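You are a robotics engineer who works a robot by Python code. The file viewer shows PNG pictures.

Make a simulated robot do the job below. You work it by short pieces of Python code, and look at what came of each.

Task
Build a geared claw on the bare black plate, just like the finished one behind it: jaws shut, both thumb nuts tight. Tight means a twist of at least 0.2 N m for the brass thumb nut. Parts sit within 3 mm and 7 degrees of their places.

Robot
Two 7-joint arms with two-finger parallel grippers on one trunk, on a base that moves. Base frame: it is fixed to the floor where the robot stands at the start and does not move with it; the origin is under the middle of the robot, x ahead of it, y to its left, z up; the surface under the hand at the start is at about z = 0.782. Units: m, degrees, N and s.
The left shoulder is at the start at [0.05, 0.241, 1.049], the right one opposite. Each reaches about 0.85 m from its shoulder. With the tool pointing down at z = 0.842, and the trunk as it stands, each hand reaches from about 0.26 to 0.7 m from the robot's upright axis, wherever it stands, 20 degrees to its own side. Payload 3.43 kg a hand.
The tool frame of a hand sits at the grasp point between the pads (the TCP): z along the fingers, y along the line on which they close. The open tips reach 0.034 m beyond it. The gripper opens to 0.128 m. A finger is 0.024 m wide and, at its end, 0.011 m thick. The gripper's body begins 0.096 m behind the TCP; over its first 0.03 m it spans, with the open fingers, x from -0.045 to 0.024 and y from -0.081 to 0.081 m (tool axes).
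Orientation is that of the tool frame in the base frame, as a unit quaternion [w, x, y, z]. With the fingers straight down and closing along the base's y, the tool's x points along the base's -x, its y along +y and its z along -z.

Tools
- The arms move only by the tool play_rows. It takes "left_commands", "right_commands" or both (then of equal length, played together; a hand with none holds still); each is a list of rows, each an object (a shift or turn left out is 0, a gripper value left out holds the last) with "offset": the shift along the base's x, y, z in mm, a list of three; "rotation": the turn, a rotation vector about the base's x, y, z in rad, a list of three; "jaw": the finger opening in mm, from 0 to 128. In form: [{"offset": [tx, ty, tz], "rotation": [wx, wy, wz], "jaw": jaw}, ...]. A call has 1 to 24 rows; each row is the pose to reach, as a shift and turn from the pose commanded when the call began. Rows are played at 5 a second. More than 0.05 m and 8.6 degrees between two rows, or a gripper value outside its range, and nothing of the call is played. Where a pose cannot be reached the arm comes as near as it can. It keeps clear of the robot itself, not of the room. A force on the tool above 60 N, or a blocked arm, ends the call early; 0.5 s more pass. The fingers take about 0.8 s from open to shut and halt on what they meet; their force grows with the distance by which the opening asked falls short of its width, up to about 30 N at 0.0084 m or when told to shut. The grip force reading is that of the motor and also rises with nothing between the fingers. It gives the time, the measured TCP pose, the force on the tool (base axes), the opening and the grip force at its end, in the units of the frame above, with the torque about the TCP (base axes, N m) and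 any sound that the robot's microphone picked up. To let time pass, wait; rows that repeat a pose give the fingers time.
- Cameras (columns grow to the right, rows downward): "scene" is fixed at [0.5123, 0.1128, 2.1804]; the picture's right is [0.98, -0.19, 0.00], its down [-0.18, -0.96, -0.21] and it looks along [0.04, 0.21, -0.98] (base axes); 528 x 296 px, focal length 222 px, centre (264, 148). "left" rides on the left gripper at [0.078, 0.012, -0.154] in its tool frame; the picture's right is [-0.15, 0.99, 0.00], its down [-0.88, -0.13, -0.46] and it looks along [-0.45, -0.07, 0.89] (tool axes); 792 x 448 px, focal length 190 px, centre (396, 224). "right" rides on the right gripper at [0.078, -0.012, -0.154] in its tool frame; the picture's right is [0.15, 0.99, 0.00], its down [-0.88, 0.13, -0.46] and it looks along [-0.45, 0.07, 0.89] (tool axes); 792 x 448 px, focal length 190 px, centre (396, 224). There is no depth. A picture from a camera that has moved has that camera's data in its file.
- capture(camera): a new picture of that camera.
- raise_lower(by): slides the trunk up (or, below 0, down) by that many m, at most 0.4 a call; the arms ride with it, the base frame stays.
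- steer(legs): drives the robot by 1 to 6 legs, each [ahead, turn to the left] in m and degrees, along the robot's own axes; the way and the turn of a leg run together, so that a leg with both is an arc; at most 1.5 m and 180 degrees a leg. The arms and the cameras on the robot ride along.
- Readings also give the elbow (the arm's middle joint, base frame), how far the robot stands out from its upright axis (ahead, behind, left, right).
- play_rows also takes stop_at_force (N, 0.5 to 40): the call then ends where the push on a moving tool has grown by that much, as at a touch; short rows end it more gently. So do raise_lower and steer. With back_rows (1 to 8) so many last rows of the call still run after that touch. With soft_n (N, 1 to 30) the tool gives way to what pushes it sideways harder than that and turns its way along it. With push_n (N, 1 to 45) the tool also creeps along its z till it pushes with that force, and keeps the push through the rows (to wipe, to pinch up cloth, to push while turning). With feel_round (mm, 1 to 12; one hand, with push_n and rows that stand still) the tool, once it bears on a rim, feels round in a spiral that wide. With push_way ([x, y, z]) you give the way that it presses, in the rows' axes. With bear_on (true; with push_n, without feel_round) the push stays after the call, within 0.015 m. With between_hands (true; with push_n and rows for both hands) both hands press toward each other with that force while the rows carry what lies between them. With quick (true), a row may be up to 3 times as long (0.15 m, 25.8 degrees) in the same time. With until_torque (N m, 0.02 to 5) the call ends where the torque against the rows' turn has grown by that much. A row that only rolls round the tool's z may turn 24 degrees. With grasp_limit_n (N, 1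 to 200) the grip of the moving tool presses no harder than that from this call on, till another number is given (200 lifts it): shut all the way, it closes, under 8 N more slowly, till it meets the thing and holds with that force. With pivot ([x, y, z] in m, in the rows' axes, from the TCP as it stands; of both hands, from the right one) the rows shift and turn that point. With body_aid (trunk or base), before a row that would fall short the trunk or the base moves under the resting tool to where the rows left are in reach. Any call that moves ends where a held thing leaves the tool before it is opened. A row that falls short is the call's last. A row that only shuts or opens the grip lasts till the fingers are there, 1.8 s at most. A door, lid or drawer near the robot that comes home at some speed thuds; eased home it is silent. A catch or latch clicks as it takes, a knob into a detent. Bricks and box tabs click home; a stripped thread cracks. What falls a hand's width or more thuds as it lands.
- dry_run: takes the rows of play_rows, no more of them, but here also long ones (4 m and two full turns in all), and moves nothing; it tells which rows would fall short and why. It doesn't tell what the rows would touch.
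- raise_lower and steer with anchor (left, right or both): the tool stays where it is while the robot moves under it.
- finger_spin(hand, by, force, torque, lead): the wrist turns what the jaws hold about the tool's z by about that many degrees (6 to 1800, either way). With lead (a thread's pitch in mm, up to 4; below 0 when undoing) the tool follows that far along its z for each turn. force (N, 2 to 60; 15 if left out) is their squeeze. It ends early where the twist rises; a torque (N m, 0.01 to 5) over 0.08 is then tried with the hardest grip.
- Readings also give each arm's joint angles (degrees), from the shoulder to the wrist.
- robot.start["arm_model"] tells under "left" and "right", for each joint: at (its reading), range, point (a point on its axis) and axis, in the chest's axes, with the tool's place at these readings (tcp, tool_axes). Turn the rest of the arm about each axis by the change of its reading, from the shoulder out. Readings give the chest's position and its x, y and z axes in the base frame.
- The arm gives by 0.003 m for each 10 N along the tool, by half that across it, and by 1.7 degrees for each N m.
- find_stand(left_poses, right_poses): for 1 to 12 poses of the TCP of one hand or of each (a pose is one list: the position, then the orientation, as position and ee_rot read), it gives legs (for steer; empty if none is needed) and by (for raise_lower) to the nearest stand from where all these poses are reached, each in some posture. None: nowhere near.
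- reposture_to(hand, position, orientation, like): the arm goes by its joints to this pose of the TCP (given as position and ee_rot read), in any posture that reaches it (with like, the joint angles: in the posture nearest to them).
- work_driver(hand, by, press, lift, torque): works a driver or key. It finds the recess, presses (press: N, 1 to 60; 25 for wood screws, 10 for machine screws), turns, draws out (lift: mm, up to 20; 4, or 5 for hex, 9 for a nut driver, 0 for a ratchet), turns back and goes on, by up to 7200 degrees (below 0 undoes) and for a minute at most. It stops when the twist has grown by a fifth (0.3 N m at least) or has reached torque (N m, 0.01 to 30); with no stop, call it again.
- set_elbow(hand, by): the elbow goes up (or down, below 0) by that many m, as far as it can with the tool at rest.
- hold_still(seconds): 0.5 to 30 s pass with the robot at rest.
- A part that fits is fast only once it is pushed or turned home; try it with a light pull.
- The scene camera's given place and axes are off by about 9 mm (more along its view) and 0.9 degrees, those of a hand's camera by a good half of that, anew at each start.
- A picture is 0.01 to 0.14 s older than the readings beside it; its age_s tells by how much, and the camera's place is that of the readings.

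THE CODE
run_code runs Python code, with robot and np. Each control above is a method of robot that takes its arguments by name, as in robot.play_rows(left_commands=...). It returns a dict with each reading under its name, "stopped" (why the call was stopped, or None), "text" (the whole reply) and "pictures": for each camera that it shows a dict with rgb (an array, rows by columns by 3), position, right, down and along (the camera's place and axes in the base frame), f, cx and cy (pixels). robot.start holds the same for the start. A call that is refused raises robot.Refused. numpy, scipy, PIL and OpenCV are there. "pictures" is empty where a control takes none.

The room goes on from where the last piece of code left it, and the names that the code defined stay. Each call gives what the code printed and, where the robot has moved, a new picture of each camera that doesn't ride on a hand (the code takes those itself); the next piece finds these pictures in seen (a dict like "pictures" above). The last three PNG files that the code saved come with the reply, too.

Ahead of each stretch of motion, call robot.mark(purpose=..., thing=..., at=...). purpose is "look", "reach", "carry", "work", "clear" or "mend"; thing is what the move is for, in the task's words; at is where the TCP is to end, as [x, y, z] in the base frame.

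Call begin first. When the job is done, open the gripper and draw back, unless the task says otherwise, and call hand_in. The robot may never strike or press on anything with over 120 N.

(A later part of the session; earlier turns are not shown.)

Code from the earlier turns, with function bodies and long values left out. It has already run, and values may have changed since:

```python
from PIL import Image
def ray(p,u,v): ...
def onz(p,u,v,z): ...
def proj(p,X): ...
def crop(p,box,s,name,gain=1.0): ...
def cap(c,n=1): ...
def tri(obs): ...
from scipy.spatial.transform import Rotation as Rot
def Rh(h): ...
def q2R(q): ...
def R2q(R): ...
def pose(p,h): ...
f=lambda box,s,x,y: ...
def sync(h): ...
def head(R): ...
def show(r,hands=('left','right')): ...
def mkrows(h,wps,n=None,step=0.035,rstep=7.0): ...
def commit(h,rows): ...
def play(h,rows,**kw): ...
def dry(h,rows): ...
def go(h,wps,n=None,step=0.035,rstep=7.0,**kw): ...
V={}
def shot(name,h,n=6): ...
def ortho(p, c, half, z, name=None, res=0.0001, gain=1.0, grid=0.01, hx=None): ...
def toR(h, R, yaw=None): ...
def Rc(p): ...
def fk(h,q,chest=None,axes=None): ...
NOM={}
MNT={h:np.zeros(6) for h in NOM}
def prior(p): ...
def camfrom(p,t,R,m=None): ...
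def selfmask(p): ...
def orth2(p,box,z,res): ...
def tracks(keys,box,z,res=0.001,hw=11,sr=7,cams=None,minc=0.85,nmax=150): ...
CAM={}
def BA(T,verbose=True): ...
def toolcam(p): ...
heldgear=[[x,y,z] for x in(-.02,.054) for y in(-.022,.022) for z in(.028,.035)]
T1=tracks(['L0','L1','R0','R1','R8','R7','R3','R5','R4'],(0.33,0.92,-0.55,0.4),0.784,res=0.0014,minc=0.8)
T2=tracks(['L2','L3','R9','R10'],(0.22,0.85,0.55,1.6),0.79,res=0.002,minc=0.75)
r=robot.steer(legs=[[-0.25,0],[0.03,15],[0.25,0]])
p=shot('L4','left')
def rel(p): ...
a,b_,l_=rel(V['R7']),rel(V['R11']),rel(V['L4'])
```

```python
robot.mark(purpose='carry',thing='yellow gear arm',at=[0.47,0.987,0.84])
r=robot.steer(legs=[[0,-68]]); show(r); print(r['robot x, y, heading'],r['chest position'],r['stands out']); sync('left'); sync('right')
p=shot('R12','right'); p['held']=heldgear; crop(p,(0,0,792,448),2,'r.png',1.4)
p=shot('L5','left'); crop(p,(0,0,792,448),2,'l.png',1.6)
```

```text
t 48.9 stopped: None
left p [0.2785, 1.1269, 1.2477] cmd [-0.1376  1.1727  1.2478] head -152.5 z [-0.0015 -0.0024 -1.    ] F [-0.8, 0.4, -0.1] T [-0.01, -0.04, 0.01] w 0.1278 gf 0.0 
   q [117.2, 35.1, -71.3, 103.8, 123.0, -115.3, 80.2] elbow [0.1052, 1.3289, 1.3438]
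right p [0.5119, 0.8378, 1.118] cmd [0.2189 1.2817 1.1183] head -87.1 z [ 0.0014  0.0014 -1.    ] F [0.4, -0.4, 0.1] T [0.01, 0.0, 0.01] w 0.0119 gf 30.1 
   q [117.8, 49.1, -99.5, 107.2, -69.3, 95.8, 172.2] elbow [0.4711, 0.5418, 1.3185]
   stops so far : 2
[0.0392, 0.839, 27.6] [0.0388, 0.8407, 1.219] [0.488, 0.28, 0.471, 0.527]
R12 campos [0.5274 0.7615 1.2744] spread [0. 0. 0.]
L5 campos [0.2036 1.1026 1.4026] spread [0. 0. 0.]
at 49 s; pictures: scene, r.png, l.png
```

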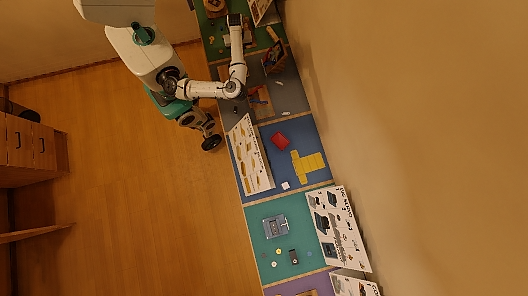

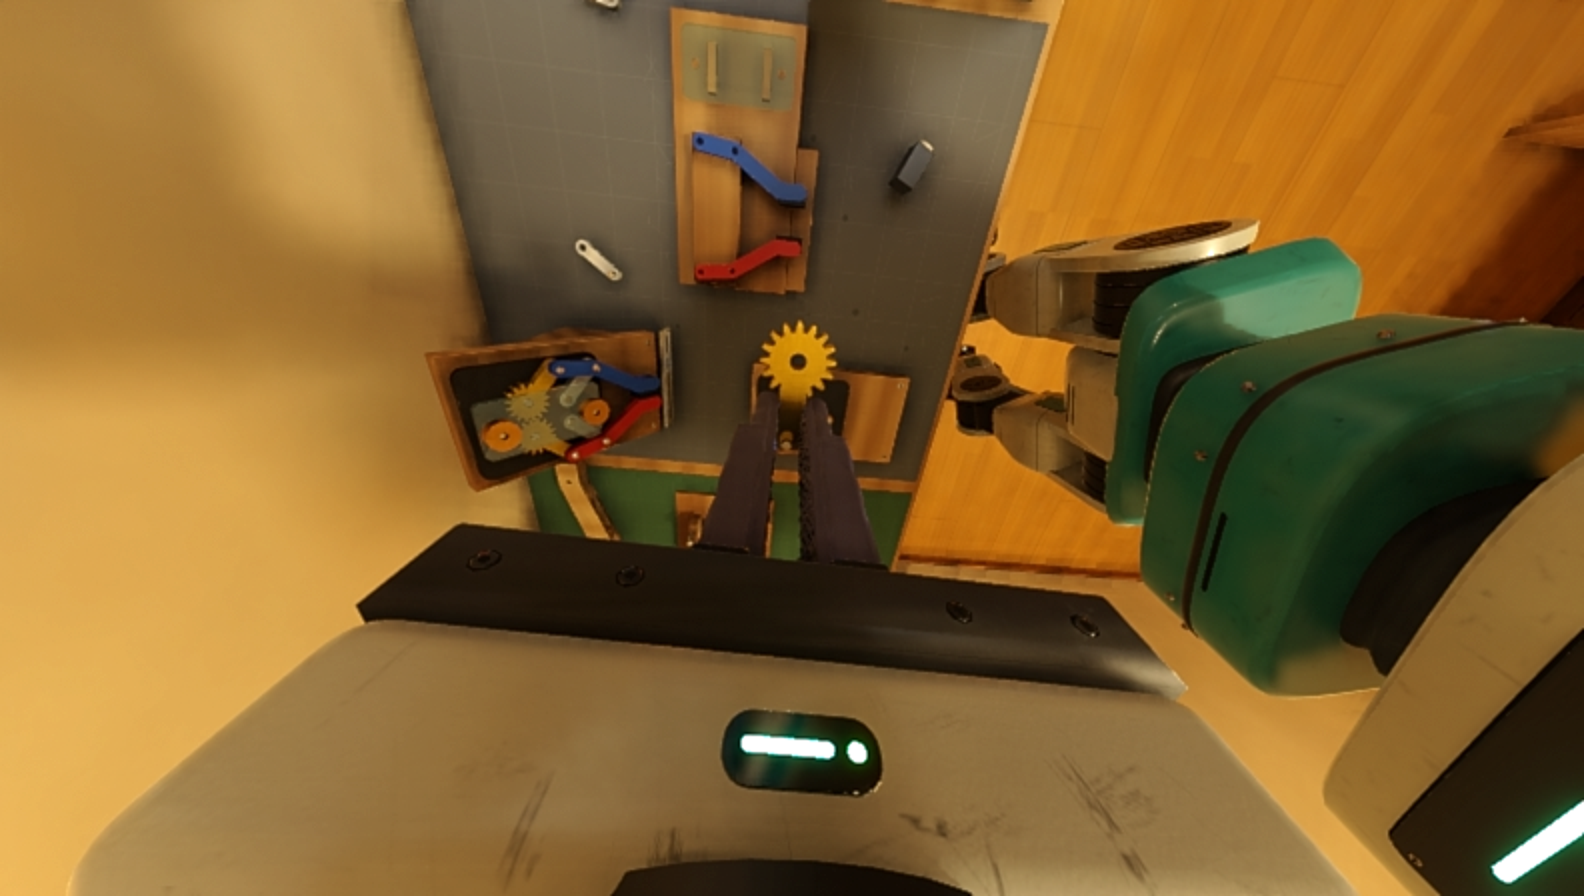

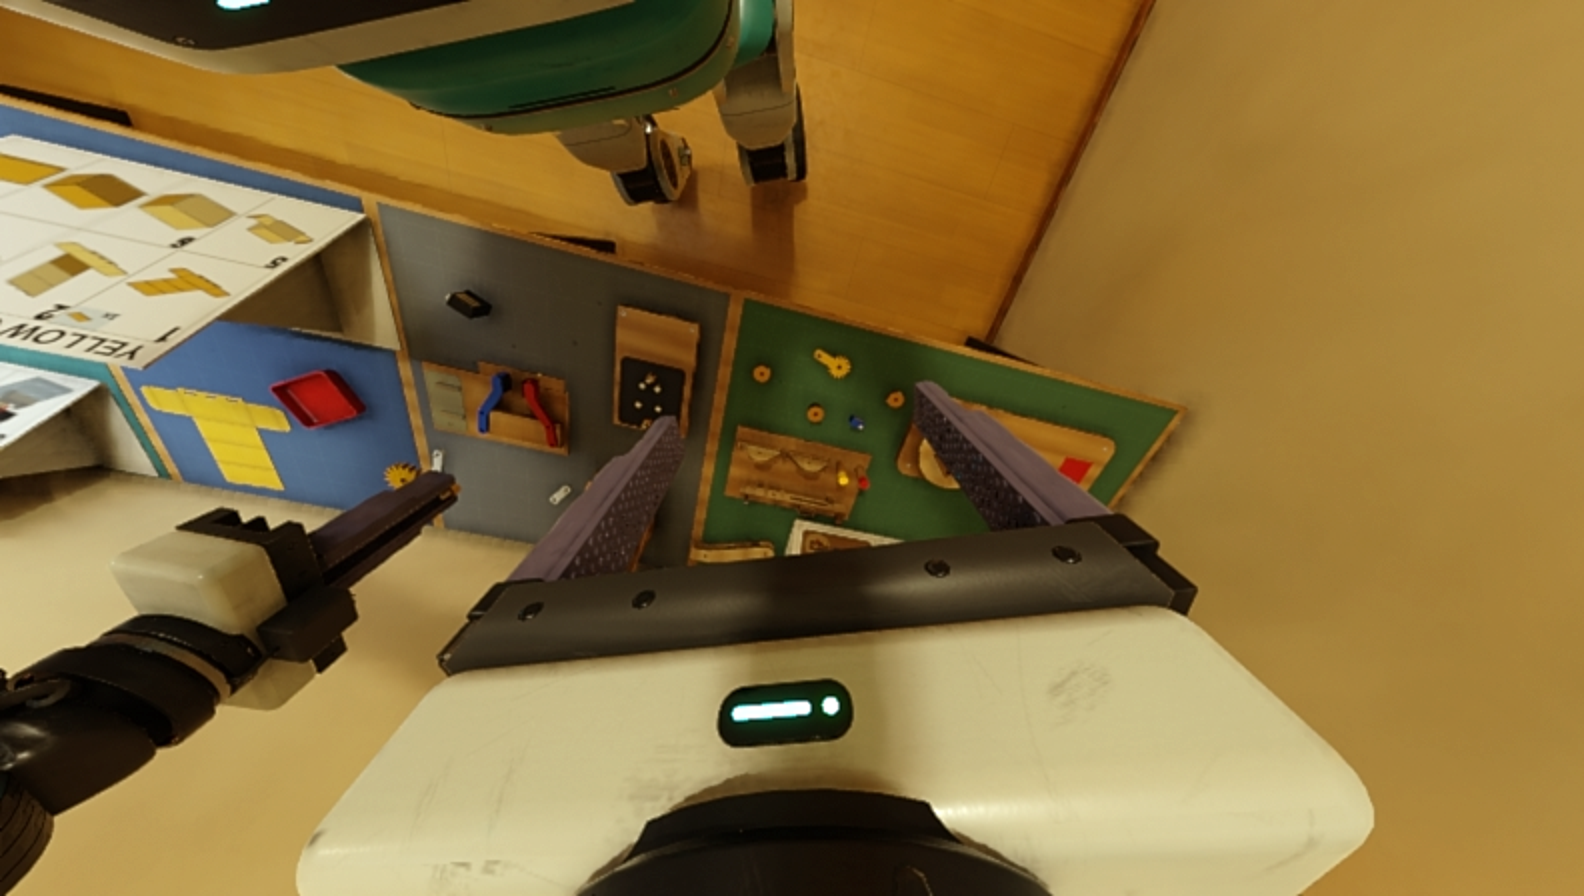

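```python
T2=tracks(['L2','L3','L4','L5','R9','R10','R11','R12'],(0.22,0.85,0.5,1.6),0.79,res=0.002,minc=0.75)
print(len(T2)); BA(T1+T2,verbose=['R12','L5'])
crop(V['R12'],(205,155,345,250),11,'z.png',1.8)
crop(V['L3'],(0,110,200,210),8,'z2.png',1.8)
ortho(CAM['R12'],(0.62,0.70),0.17,.80,'o.png',res=0.00025,gain=1.6,grid=0.02,hx=0.16);
```

```text
203
obs 767 med err 0.091
left mm [ 1.28 -2.91 -3.71] deg [ 0.47  0.28 -0.25] sd [0.96 0.86 2.86] [0.09 0.08 0.07]
right mm [-0.93  2.41  3.84] deg [ 0.11 -0.27  0.05] sd [0.44 0.38 2.85] [0.07 0.06 0.07]
L5 64 d [ 0.19  0.15 -0.17] [ 0.05 -0.03 -0.02] T [0.2783 1.1275 1.2478] T-cmd [-0.23  0.58  0.11]
R12 15 d [-0.03  0.04  0.11] [ 0.    0.   -0.04] T [0.5121 0.8383 1.1192] T-cmd [0.16 0.46 1.25]
at 49 s; pictures: z.png, z2.png, o.png
```

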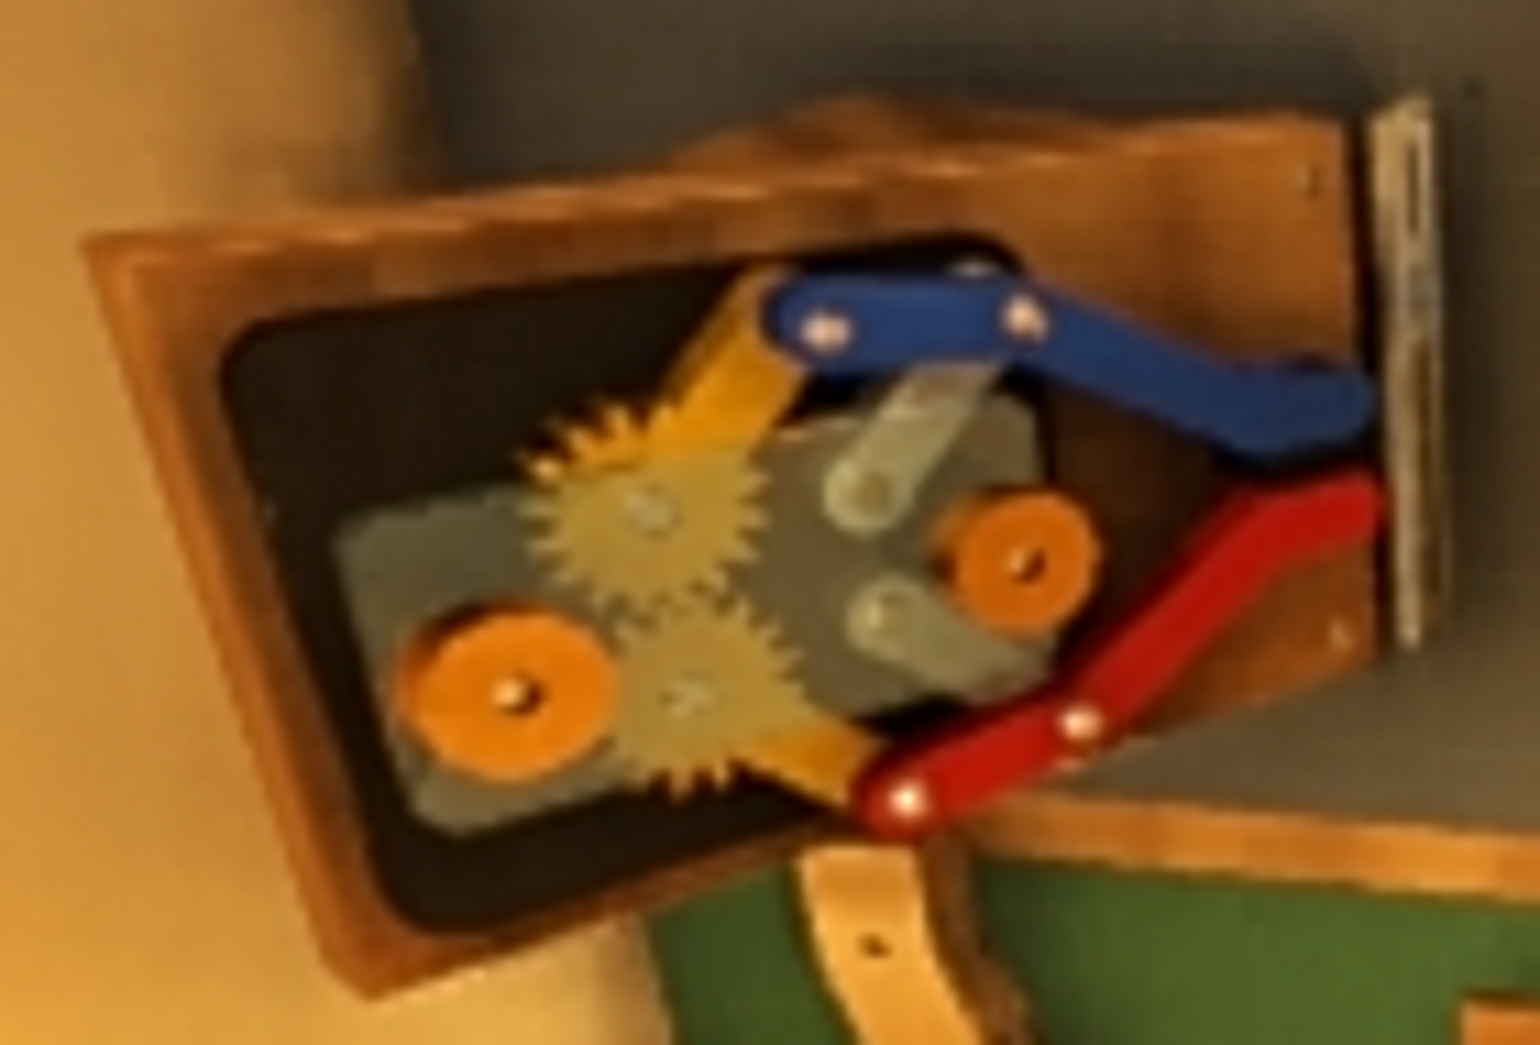

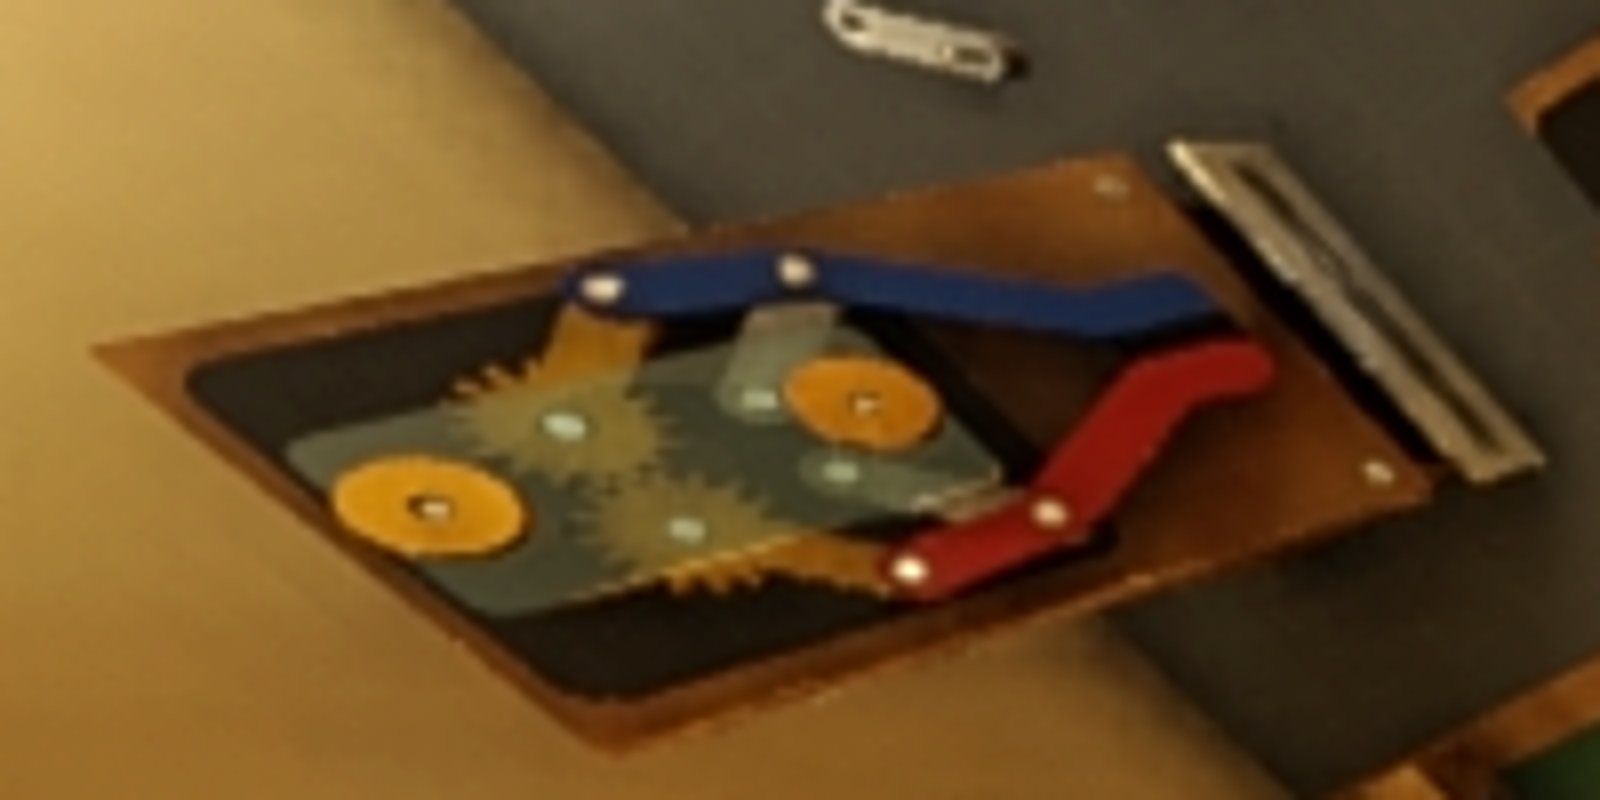

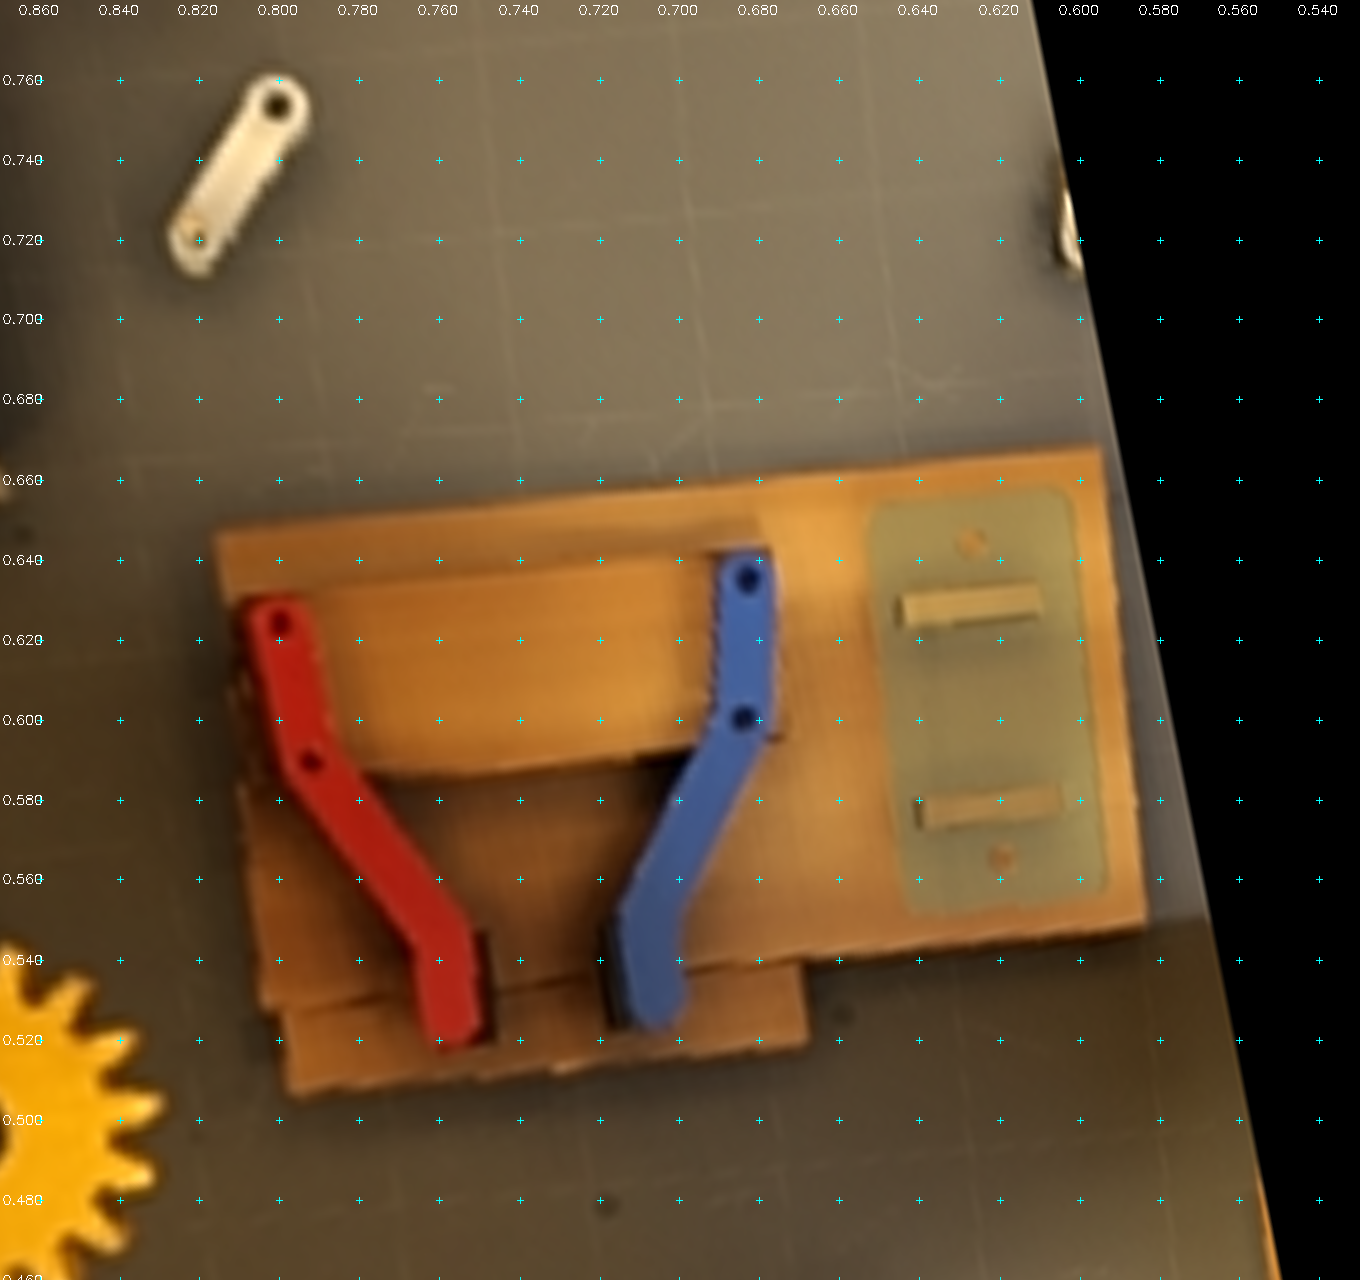

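```python
F={'gR':((652,510),(565,426),(476,516),(915,798)),'gL':((690,696),(685,528),(599,624),(1085,770)),
'lR':((872,495),(760,399),(680,493),None),'lL':((890,620),(840,471),(760,571),None),
'pgR':((826,330),(603,286),(517,378),(703,682)),'plR':((1024,317),(795,269),(721,362),(567,523)),
'pgL':((906,798),(910,570),(833,673),None),'plL':((1080,722),(1050,512),(981,619),(968,464)),
'nFar':((518,696),(432,508),(333,595),None),'nNear':((1026,563),(864,403),(789,501),(896,537)),
'sR':((1310,178),(1110,187),(1053,289),(113,258)),'sL':((1340,634),(1377,471),(1322,585),(560,180))}
FX={}
for k,(a,b_,c_,d_) in F.items():
    obs=[(CAM['R12'],*f((205,155),11,*a)),(CAM['L3'],*f((0,110),8,*b_)),(CAM['L2'],*f((0,90),8,*c_))]
    if d_: obs.append((CAM['L0'],*f((680,230),10,*d_)))
    FX[k],e_=tri(obs); print(k,FX[k],np.ravel(e_))
pp=np.array([FX[k] for k in('pgR','plR','pgL','plL')])
ey=(FX['pgL']+FX['plL']-FX['pgR']-FX['plR']); ey/=np.linalg.norm(ey)
ex=(FX['pgL']-FX['plL']+FX['pgR']-FX['plR'])+(FX['gL']-FX['lL']+FX['gR']-FX['lR']); ex-=ey*(ex@ey); ex/=np.linalg.norm(ex); ez=np.cross(ex,ey)
print(ex,ey,ez,np.degrees(np.arcsin(ex[2])))
o=(FX['gR']+FX['gL'])/2
for k in FX: print(k,(np.array([ex,ey,ez])@(FX[k]-o)*1e3).round(1))
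for n,a,b_,c_,d_ in [('n1',(1037,268),(347,188),(931,120),(762,373)),('n2',(556,326),(426,592),(818,99),(815,414)),('n3',(262,768),None,(715,209),(896,399))]:
    obs=[(CAM['R9'],*f((320,120),10,*a)),(CAM['R11'],c_[0]/2,c_[1]/2),(CAM['L5'],d_[0]/2,d_[1]/2)]
    if b_: obs.append((CAM['L2'],*f((250,160),12,*b_)))
    print(n,tri(obs))
ims=[ortho(CAM[k],(0.38,1.23),0.15,.80,None,res=0.00025,gain=g,grid=0.02,hx=0.07) for k,g in(('R10',1.3),('R11',1.3))]
Image.fromarray(np.vstack(ims)).save('o.png')
ims=[ortho(CAM[k],(0.38,1.23),0.15,.80,None,res=0.00025,gain=g,grid=0.02,hx=0.07) for k,g in(('L4',2.3),('L5',2.3))]
Image.fromarray(np.vstack(ims)).save('o2.png')
```

```text
gR [0.7365 0.9252 0.9479] [-0.3  0.1  0.6 -0.1  0.6 -0.2  0.8  0.7]
gL [0.7331 0.9577 0.9479] [ 0.1 -0.5  0.7  0.1  0.6 -0.1  1.4  0.9]
lR [0.7148 0.928  0.9221] [-0.2  0.2 -0.  -0.1  0.1 -0.1]
lL [0.7129 0.9516 0.9221] [-0.   0.  -0.1  0.1  0.2 -0.1]
pgR [0.7149 0.8947 0.9309] [ 0.1 -0.2  0.2  0.3  0.6 -0.2  0.6  0.5]
plR [0.6958 0.897  0.9024] [ 0.2  0.1  0.4 -0.1  0.5 -0.   0.5  0.8]
pgL [0.7078 0.9833 0.9306] [-0.1  0.1  0.1  0.  -0.  -0.1]
plL [0.6884 0.977  0.902 ] [ 0.  -0.2  0.3  0.1  0.3 -0.1  0.7  0.4]
nFar [0.7361 0.9421 0.9842] [-0.3  0.2  0.1 -0.1  0.1 -0.1]
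nNear [0.6901 0.9375 0.9183] [-0.   0.1  0.5 -0.2  0.5 -0.1  0.7  0.7]
sR [0.6716 0.8826 0.8277] [-0.1 -0.1  0.3 -0.1  0.4 -0.1  0.5  0.4]
sL [0.6622 0.9859 0.8267] [ 0.  -0.3  0.3 -0.   0.3  0.   0.7  0.4]
[0.5936 0.054  0.803 ] [-0.0854  0.9963 -0.0038] [-0.8002 -0.0663  0.596 ] 53.41465908036768
gR [  0.2 -16.3  -0.3]
gL [-0.2 16.3  0.3]
lR [-33.3 -11.6   1.5]
lL [-33.1  12.1   1.5]
pgR [-28.  -44.8   8.9]
plR [-62.1 -40.8   7. ]
pgL [-27.6  44.    8.5]
plL [-62.4  39.6   7.4]
nFar [30.   0.4 20.5]
nNear [-50.5  -0.   18.3]
sR [-137.2  -52.8  -17.1]
sL [-138.    51.   -17.1]
n1 (array([0.3823, 1.1093, 0.7925]), [array([-0.1,  0. ]), array([0.1, 0.6]), array([-0.1,  0.4]), array([ 0.1, -0.1])])
n2 (array([0.4169, 1.2164, 0.8009]), [array([ 0.1, -0.1]), array([0. , 0.3]), array([0.2, 0.2]), array([-0.1, -0.2])])
n3 (array([0.3499, 1.3374, 0.7925]), [array([ 0. , -0.2]), array([0.2, 1. ]), array([-0.1,  0.4])])
at 49 s; pictures: o.png, o2.png
```

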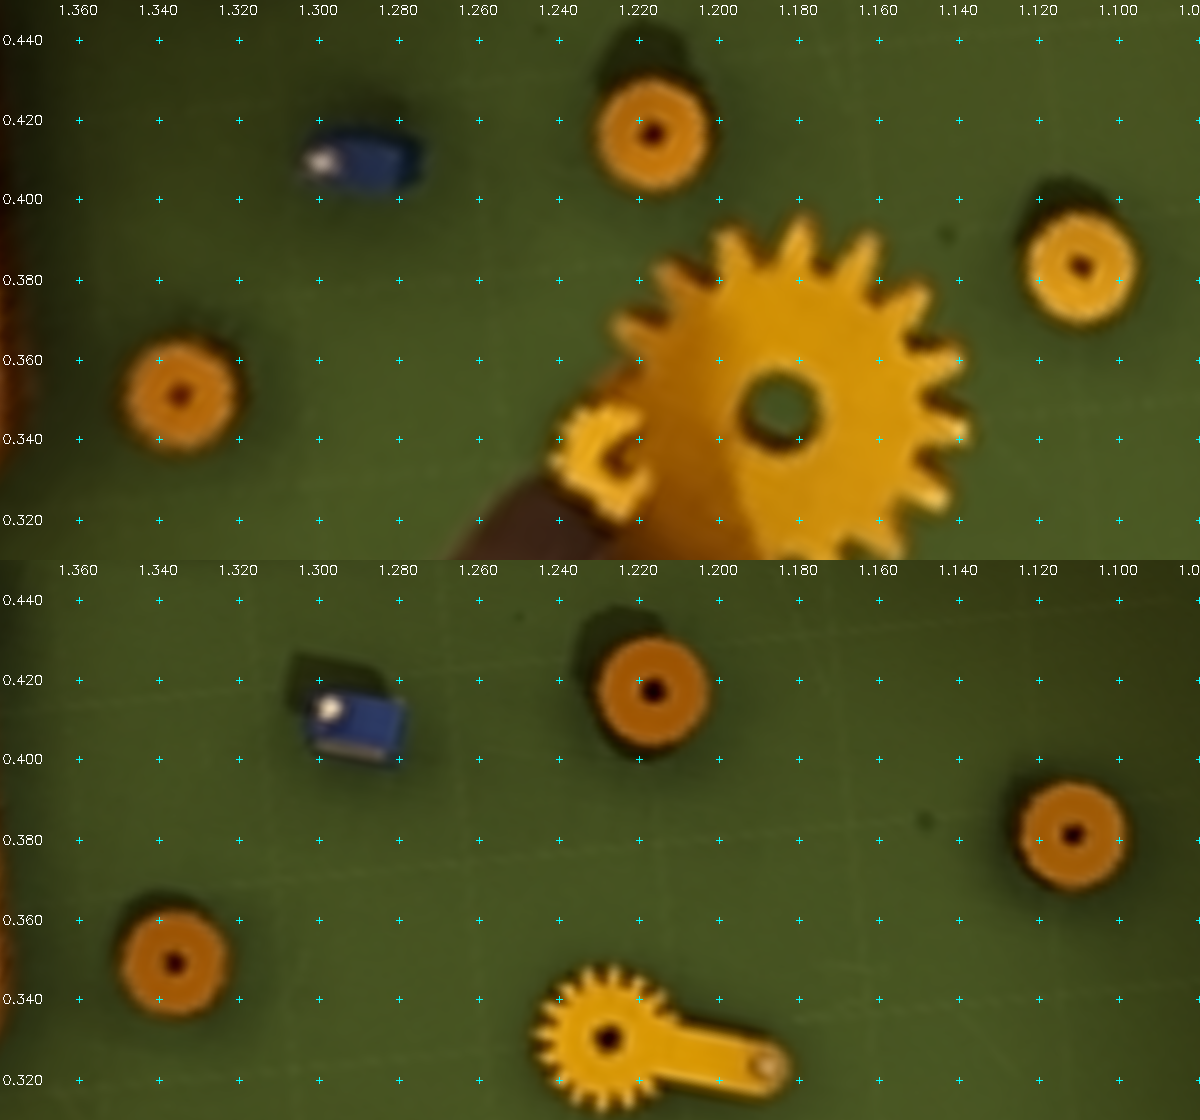

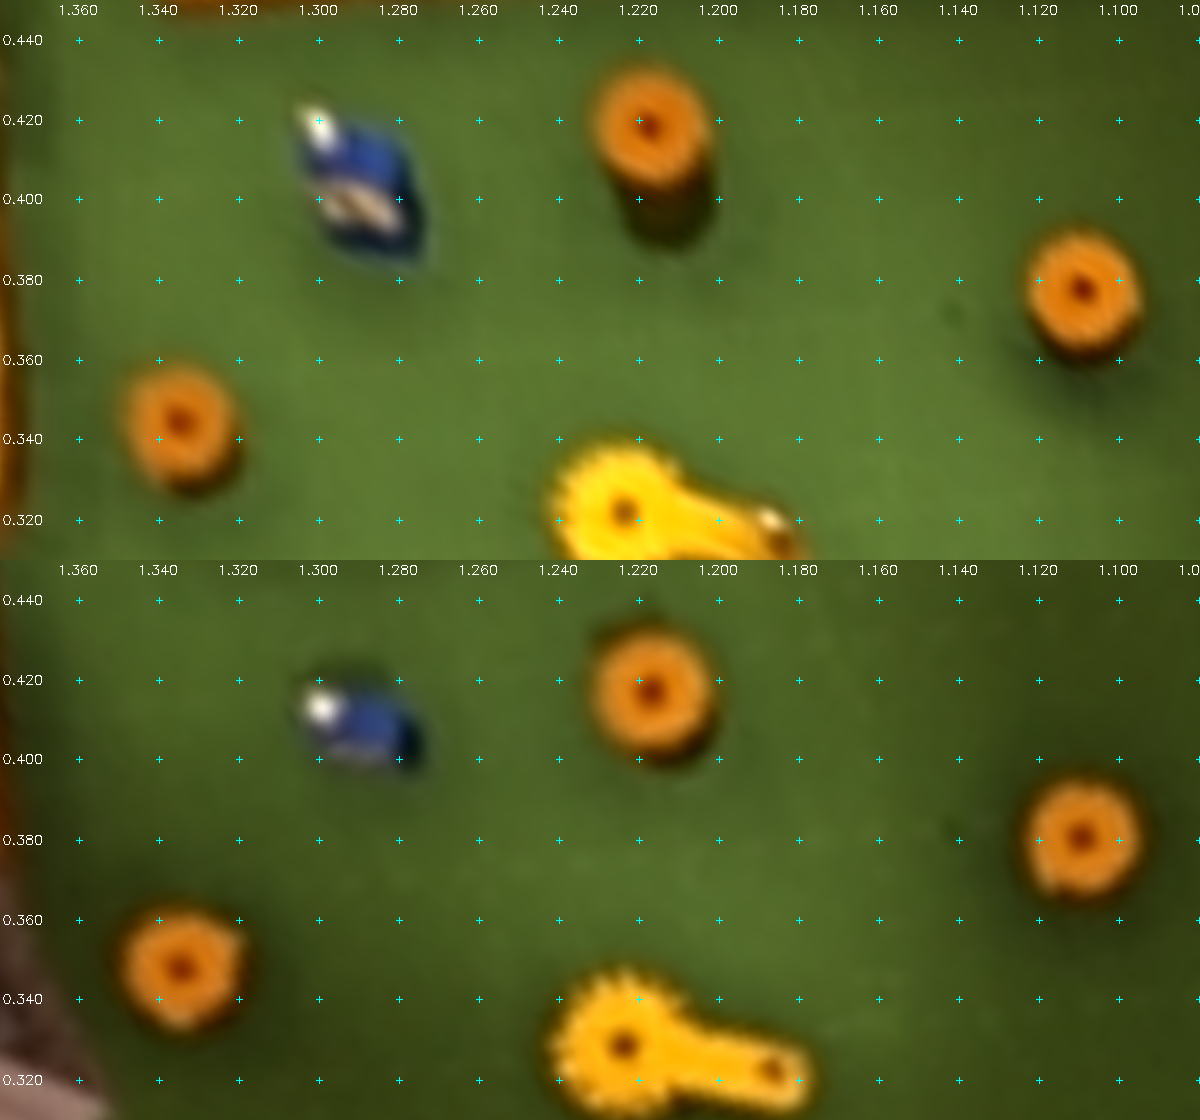

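```python
def play2(lr,rr,**kw):
    r=robot.play_rows(left_commands=lr,right_commands=rr,**kw); commit('left',lr); commit('right',rr); show(r)
    if r['stopped']: print(r['text'])
    return r
rr=mkrows('right',[([0.451,1.003,0.892],toR('right',Rh(-44.5)),None)],n=20)
lr=mkrows('left',[([0.325,1.196,0.865],toR('left',Rh(80.5)),32)],n=20)
t=robot.dry_run(left_commands=lr,right_commands=rr)['text']; print(t)
if t.startswith('every row'):
    play2(lr,rr)
    p=shot('R13','right'); p['held']=heldgear; crop(p,(0,0,792,448),2,'r.png',1.3)
    p=shot('L6','left'); crop(p,(0,0,792,448),2,'l.png',1.4)
```

```text
every row is in reach
t 53.6 stopped: None
left p [0.3235, 1.1964, 0.8676] cmd [0.325 1.196 0.865] head 80.7 z [-0.0002 -0.0028 -1.    ] F [0.4, 1.0, -0.5] T [-0.01, 0.0, -0.01] w 0.0309 gf 0.2 
   q [81.6, 44.0, -101.0, 108.4, 78.8, -76.0, -60.5] elbow [0.087, 1.3623, 1.1805]
right p [0.4501, 1.0011, 0.8931] cmd [0.451 1.003 0.892] head -44.7 z [ 0.0011 -0.0026 -1.    ] F [0.3, 1.1, 0.4] T [-0.01, -0.01, 0.0] w 0.0119 gf 30.2 
   q [91.8, 17.9, -108.4, 94.0, -89.5, 72.1, 147.9] elbow [0.4957, 0.7198, 1.2216]
   left joints allow a turn about the tool's z of : [110.0, -240.0]
   right joints allow a turn about the tool's z of : [20.0, -320.0]
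   stops so far : 2
R13 campos [0.5144 0.9558 1.0479] spread [0. 0. 0.]
L6 campos [0.3475 1.2726 1.0211] spread [0. 0. 0.]
at 54 s; pictures: scene, r.png, l.png
```

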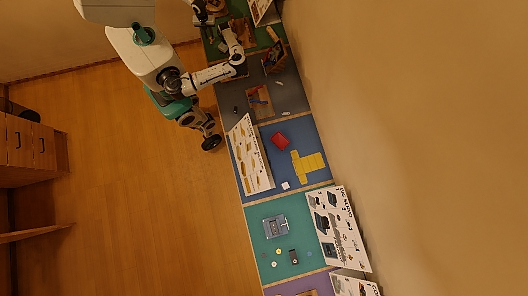

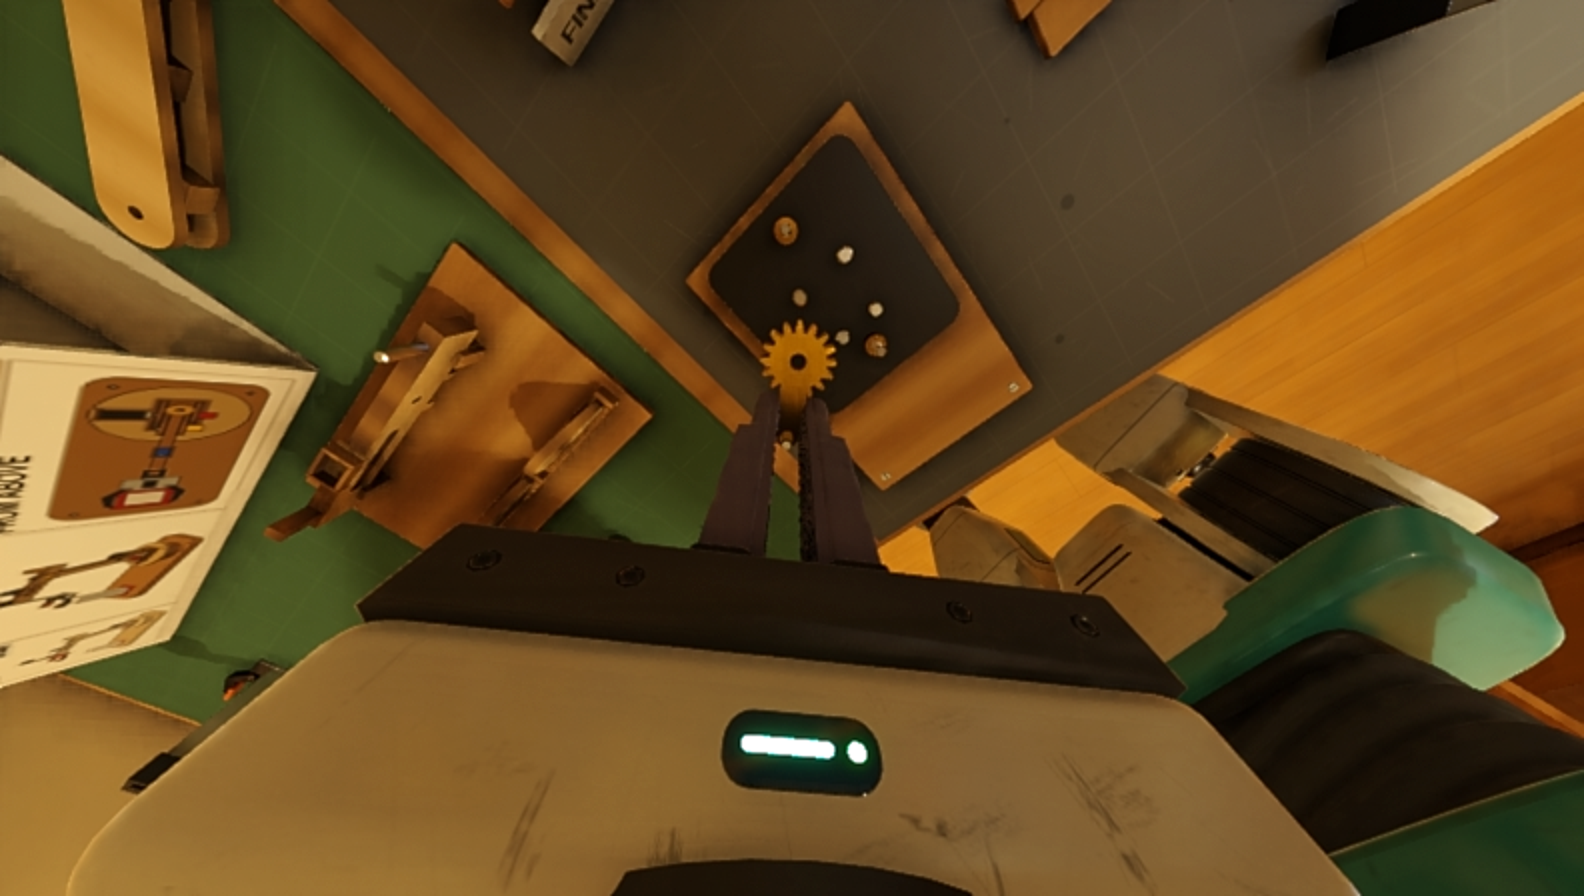

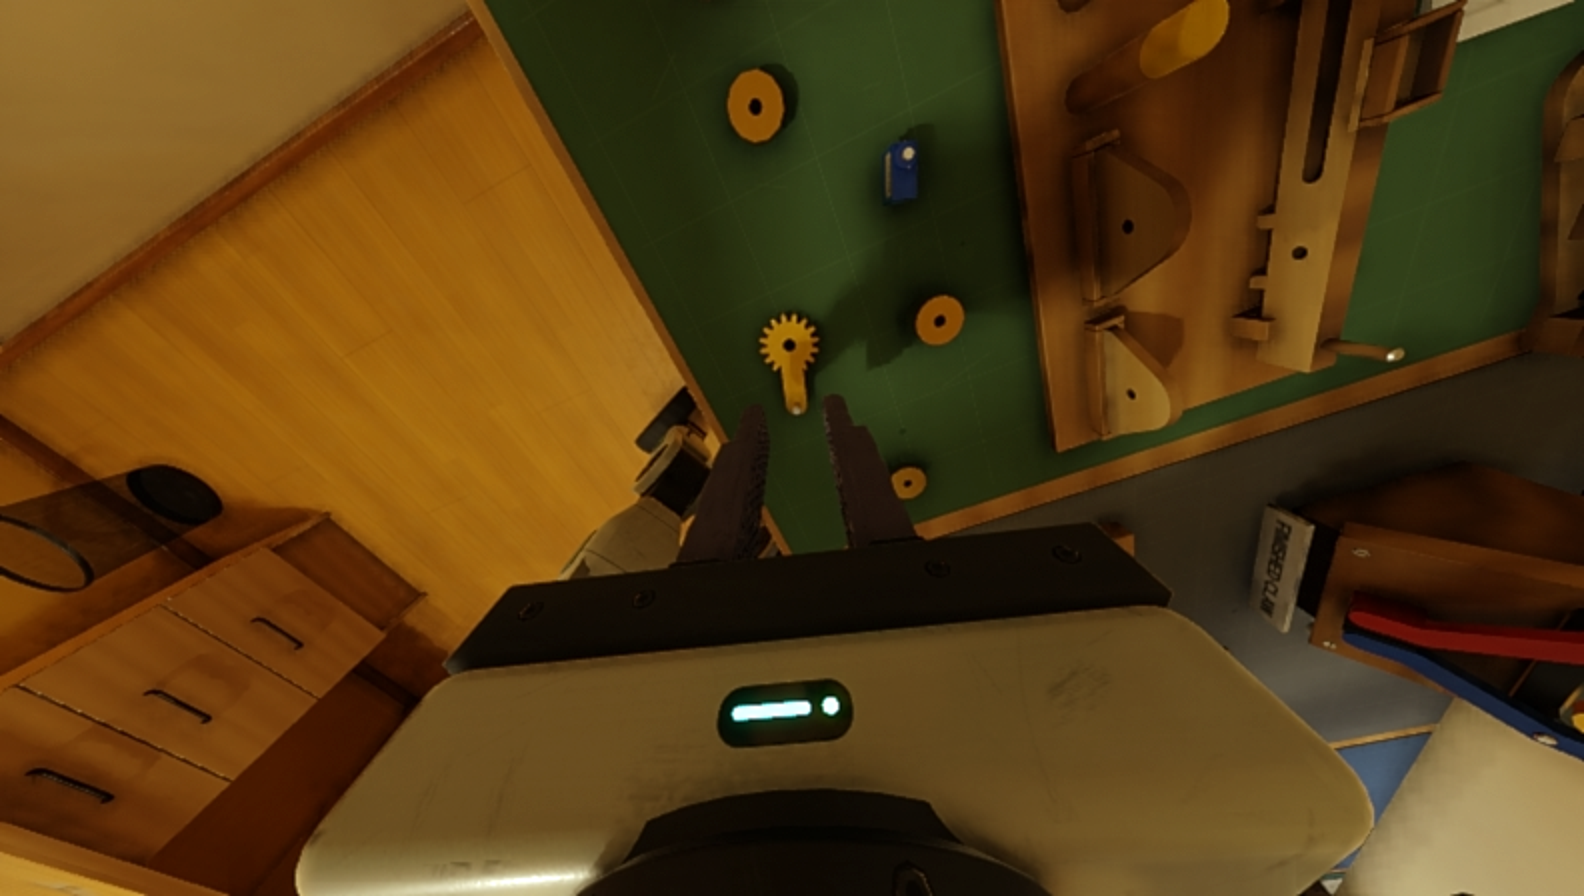

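```python
SIGM=np.array([.004]*3+[.008]*3+[.004,.004,.0003]+[.008]*3); MEANM=np.zeros(12); MEANM[8]=0.0003
def BA(T,verbose=True,fixm=False):
    keys=sorted({k for t in T for k in t['obs']}); hands=['left','right']; pr={k:prior(V[k]) for k in keys}; nk=len(keys)
    oi=np.array([i for i,t in enumerate(T) for k in t['obs']]); ok=np.array([keys.index(k) for t in T for k in t['obs']]); uv=np.array([t['obs'][k] for t in T for k in t['obs']])
    hi=np.array([hands.index(V[k]['hand']) for k in keys]); T0=np.array([pr[k][0] for k in keys]); R0_=np.array([pr[k][1] for k in keys])
    nt=np.array([NOM[h]['t'] for h in hands]); nR=np.array([NOM[h]['R'] for h in hands]); X0=np.array([t['X'] for t in T])
    def cams(x):
        return [camfrom(V[k],pr[k][0]+x[12+6*i:15+6*i],Rot.from_rotvec(x[15+6*i:18+6*i]).as_matrix()@pr[k][1],x[6*hi[i]:][:6]) for i,k in enumerate(keys)]
    sig=np.r_[SIGM,np.tile([.0005]*3+[.0012]*3,nk)]; mu=np.r_[MEANM,np.zeros(6*nk)]
    nrm=(uv-[396,224])/190.1; W=np.ones(len(uv))
    from scipy.sparse import csr_matrix
    Sm=csr_matrix((np.ones(len(oi)),(oi,np.arange(len(oi)))))
    def core(x):
        m=x[:12].reshape(2,6); d=x[12:].reshape(-1,6); Rt=Rot.from_rotvec(d[:,3:]).as_matrix()@R0_
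        Pp=(T0+d[:,:3]+np.einsum('nij,nj->ni',Rt,(nt+m[:,:3])[hi]))[ok]; RR=(Rt@(nR@Rot.from_rotvec(m[:,3:]).as_matrix())[hi])[ok]
        dep=np.einsum('ni,ni->n',X0[oi]-Pp,RR[:,:,2])
        A=np.stack([RR[:,:,0]-nrm[:,:1]*RR[:,:,2],RR[:,:,1]-nrm[:,1:2]*RR[:,:,2]],1)*(W/dep)[:,None,None]
        M=A.transpose(0,2,1)@A; MM=(Sm@M.reshape(-1,9)).reshape(-1,3,3); bb=Sm@np.einsum('nij,nj->ni',M,Pp)
        X=np.linalg.solve(MM+1e-4*np.eye(3),(bb+1e-4*X0)[...,None])[...,0]
        d=np.einsum('ni,nij->nj',X[oi]-Pp,RR); return (d[:,:2]/d[:,2:]-nrm)*190.1,X
    x=np.zeros(12+6*nk); x[:6]=MNT['left']; x[6:12]=MNT['right']; y=(x-mu)/sig
    fun=lambda y:np.r_[(core(mu+y*sig)[0]*W[:,None]).ravel()/0.25,y]
    for it in range(7):
        r0=fun(y); J=np.stack([(fun(y+1e-3*e)-r0)/1e-3 for e in np.eye(len(y))],1); H=J.T@J
        y=y-np.linalg.solve(H,J.T@r0); x=mu+y*sig
        e,X=core(x); en=np.linalg.norm(e,axis=1); W=1/np.sqrt(1+(en/0.3)**2)
    sd=np.sqrt(np.diag(np.linalg.inv(H)))*sig
    MNT['left']=x[:6].copy(); MNT['right']=x[6:12].copy()
    for k,c in zip(keys,cams(x)): CAM[k]=c
    for t,X_ in zip(T,X): t['Xf']=X_
    print('obs',len(uv),'med err',np.median(en).round(3))
    for i,h in enumerate(hands): print(h,'mm',(x[6*i:6*i+3]*1e3).round(2),'deg',np.degrees(x[6*i+3:6*i+6]).round(2),'sd',(sd[6*i:6*i+3]*1e3).round(2),np.degrees(sd[6*i+3:6*i+6]).round(2))
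    if verbose:
        for i,k in enumerate(keys):
            if verbose is True or k in verbose: print(k,(ok==i).sum(),'err',np.median(en[ok==i]).round(2),'d',(x[12+6*i:15+6*i]*1e3).round(2),np.degrees(x[15+6*i:18+6*i]).round(2),'T',CAM[k]['T'],'T-cmd',((CAM[k]['T']-V[k]['cp'])*1e3).round(2),'head %.2f'%head(CAM[k]['TR']),CAM[k]['TR'][:2,2])
T2=tracks(['L2','L3','L4','L5','R9','R10','R11','R12','L6','R13'],(0.22,0.85,0.5,1.6),0.79,res=0.0017,minc=0.72)
print(len(T2)); BA(T1+T2,verbose=['R13','L6'])
crop(V['R13'],(360,95,470,225),10,'z.png',1.7)
ims=[ortho(CAM[k],(0.48,0.946),0.03,.815,None,res=0.0001,gain=g,grid=0.01,hx=0.06) for k,g in(('R13',1.6),('R10',1.2))]
Image.fromarray(np.hstack(ims)).save('o.png')
ims=[ortho(CAM[k],(0.48,0.946),0.03,.815,None,res=0.0001,gain=g,grid=0.01,hx=0.06) for k,g in(('L0',1.6),('L4',1.6),('L5',1.6))]
Image.fromarray(np.hstack(ims)).save('o2.png')
```

```text
259
obs 936 med err 0.098
left mm [ 1.73 -2.19 -7.07] deg [ 0.44  0.27 -0.27] sd [0.62 0.52 0.59] [0.07 0.05 0.06]
right mm [-1.27  2.55  0.34] deg [ 0.15 -0.28 -0.  ] sd [0.39 0.36 0.3 ] [0.06 0.05 0.06]
L6 19 err 0.11 d [ 0.47 -0.09 -0.1 ] [ 0.   -0.01 -0.05] T [0.3243 1.1966 0.8669] T-cmd [-0.73  0.58  1.94] head 80.51 [ 0.0003 -0.0031]
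R13 29 err 0.12 d [-0.36  0.08  0.1 ] [ 0.02 -0.02  0.  ] T [0.4505 1.0017 0.8929] T-cmd [-0.55 -1.32  0.93] head -44.66 [ 0.0014 -0.0016]
at 54 s; pictures: z.png, o.png, o2.png
```

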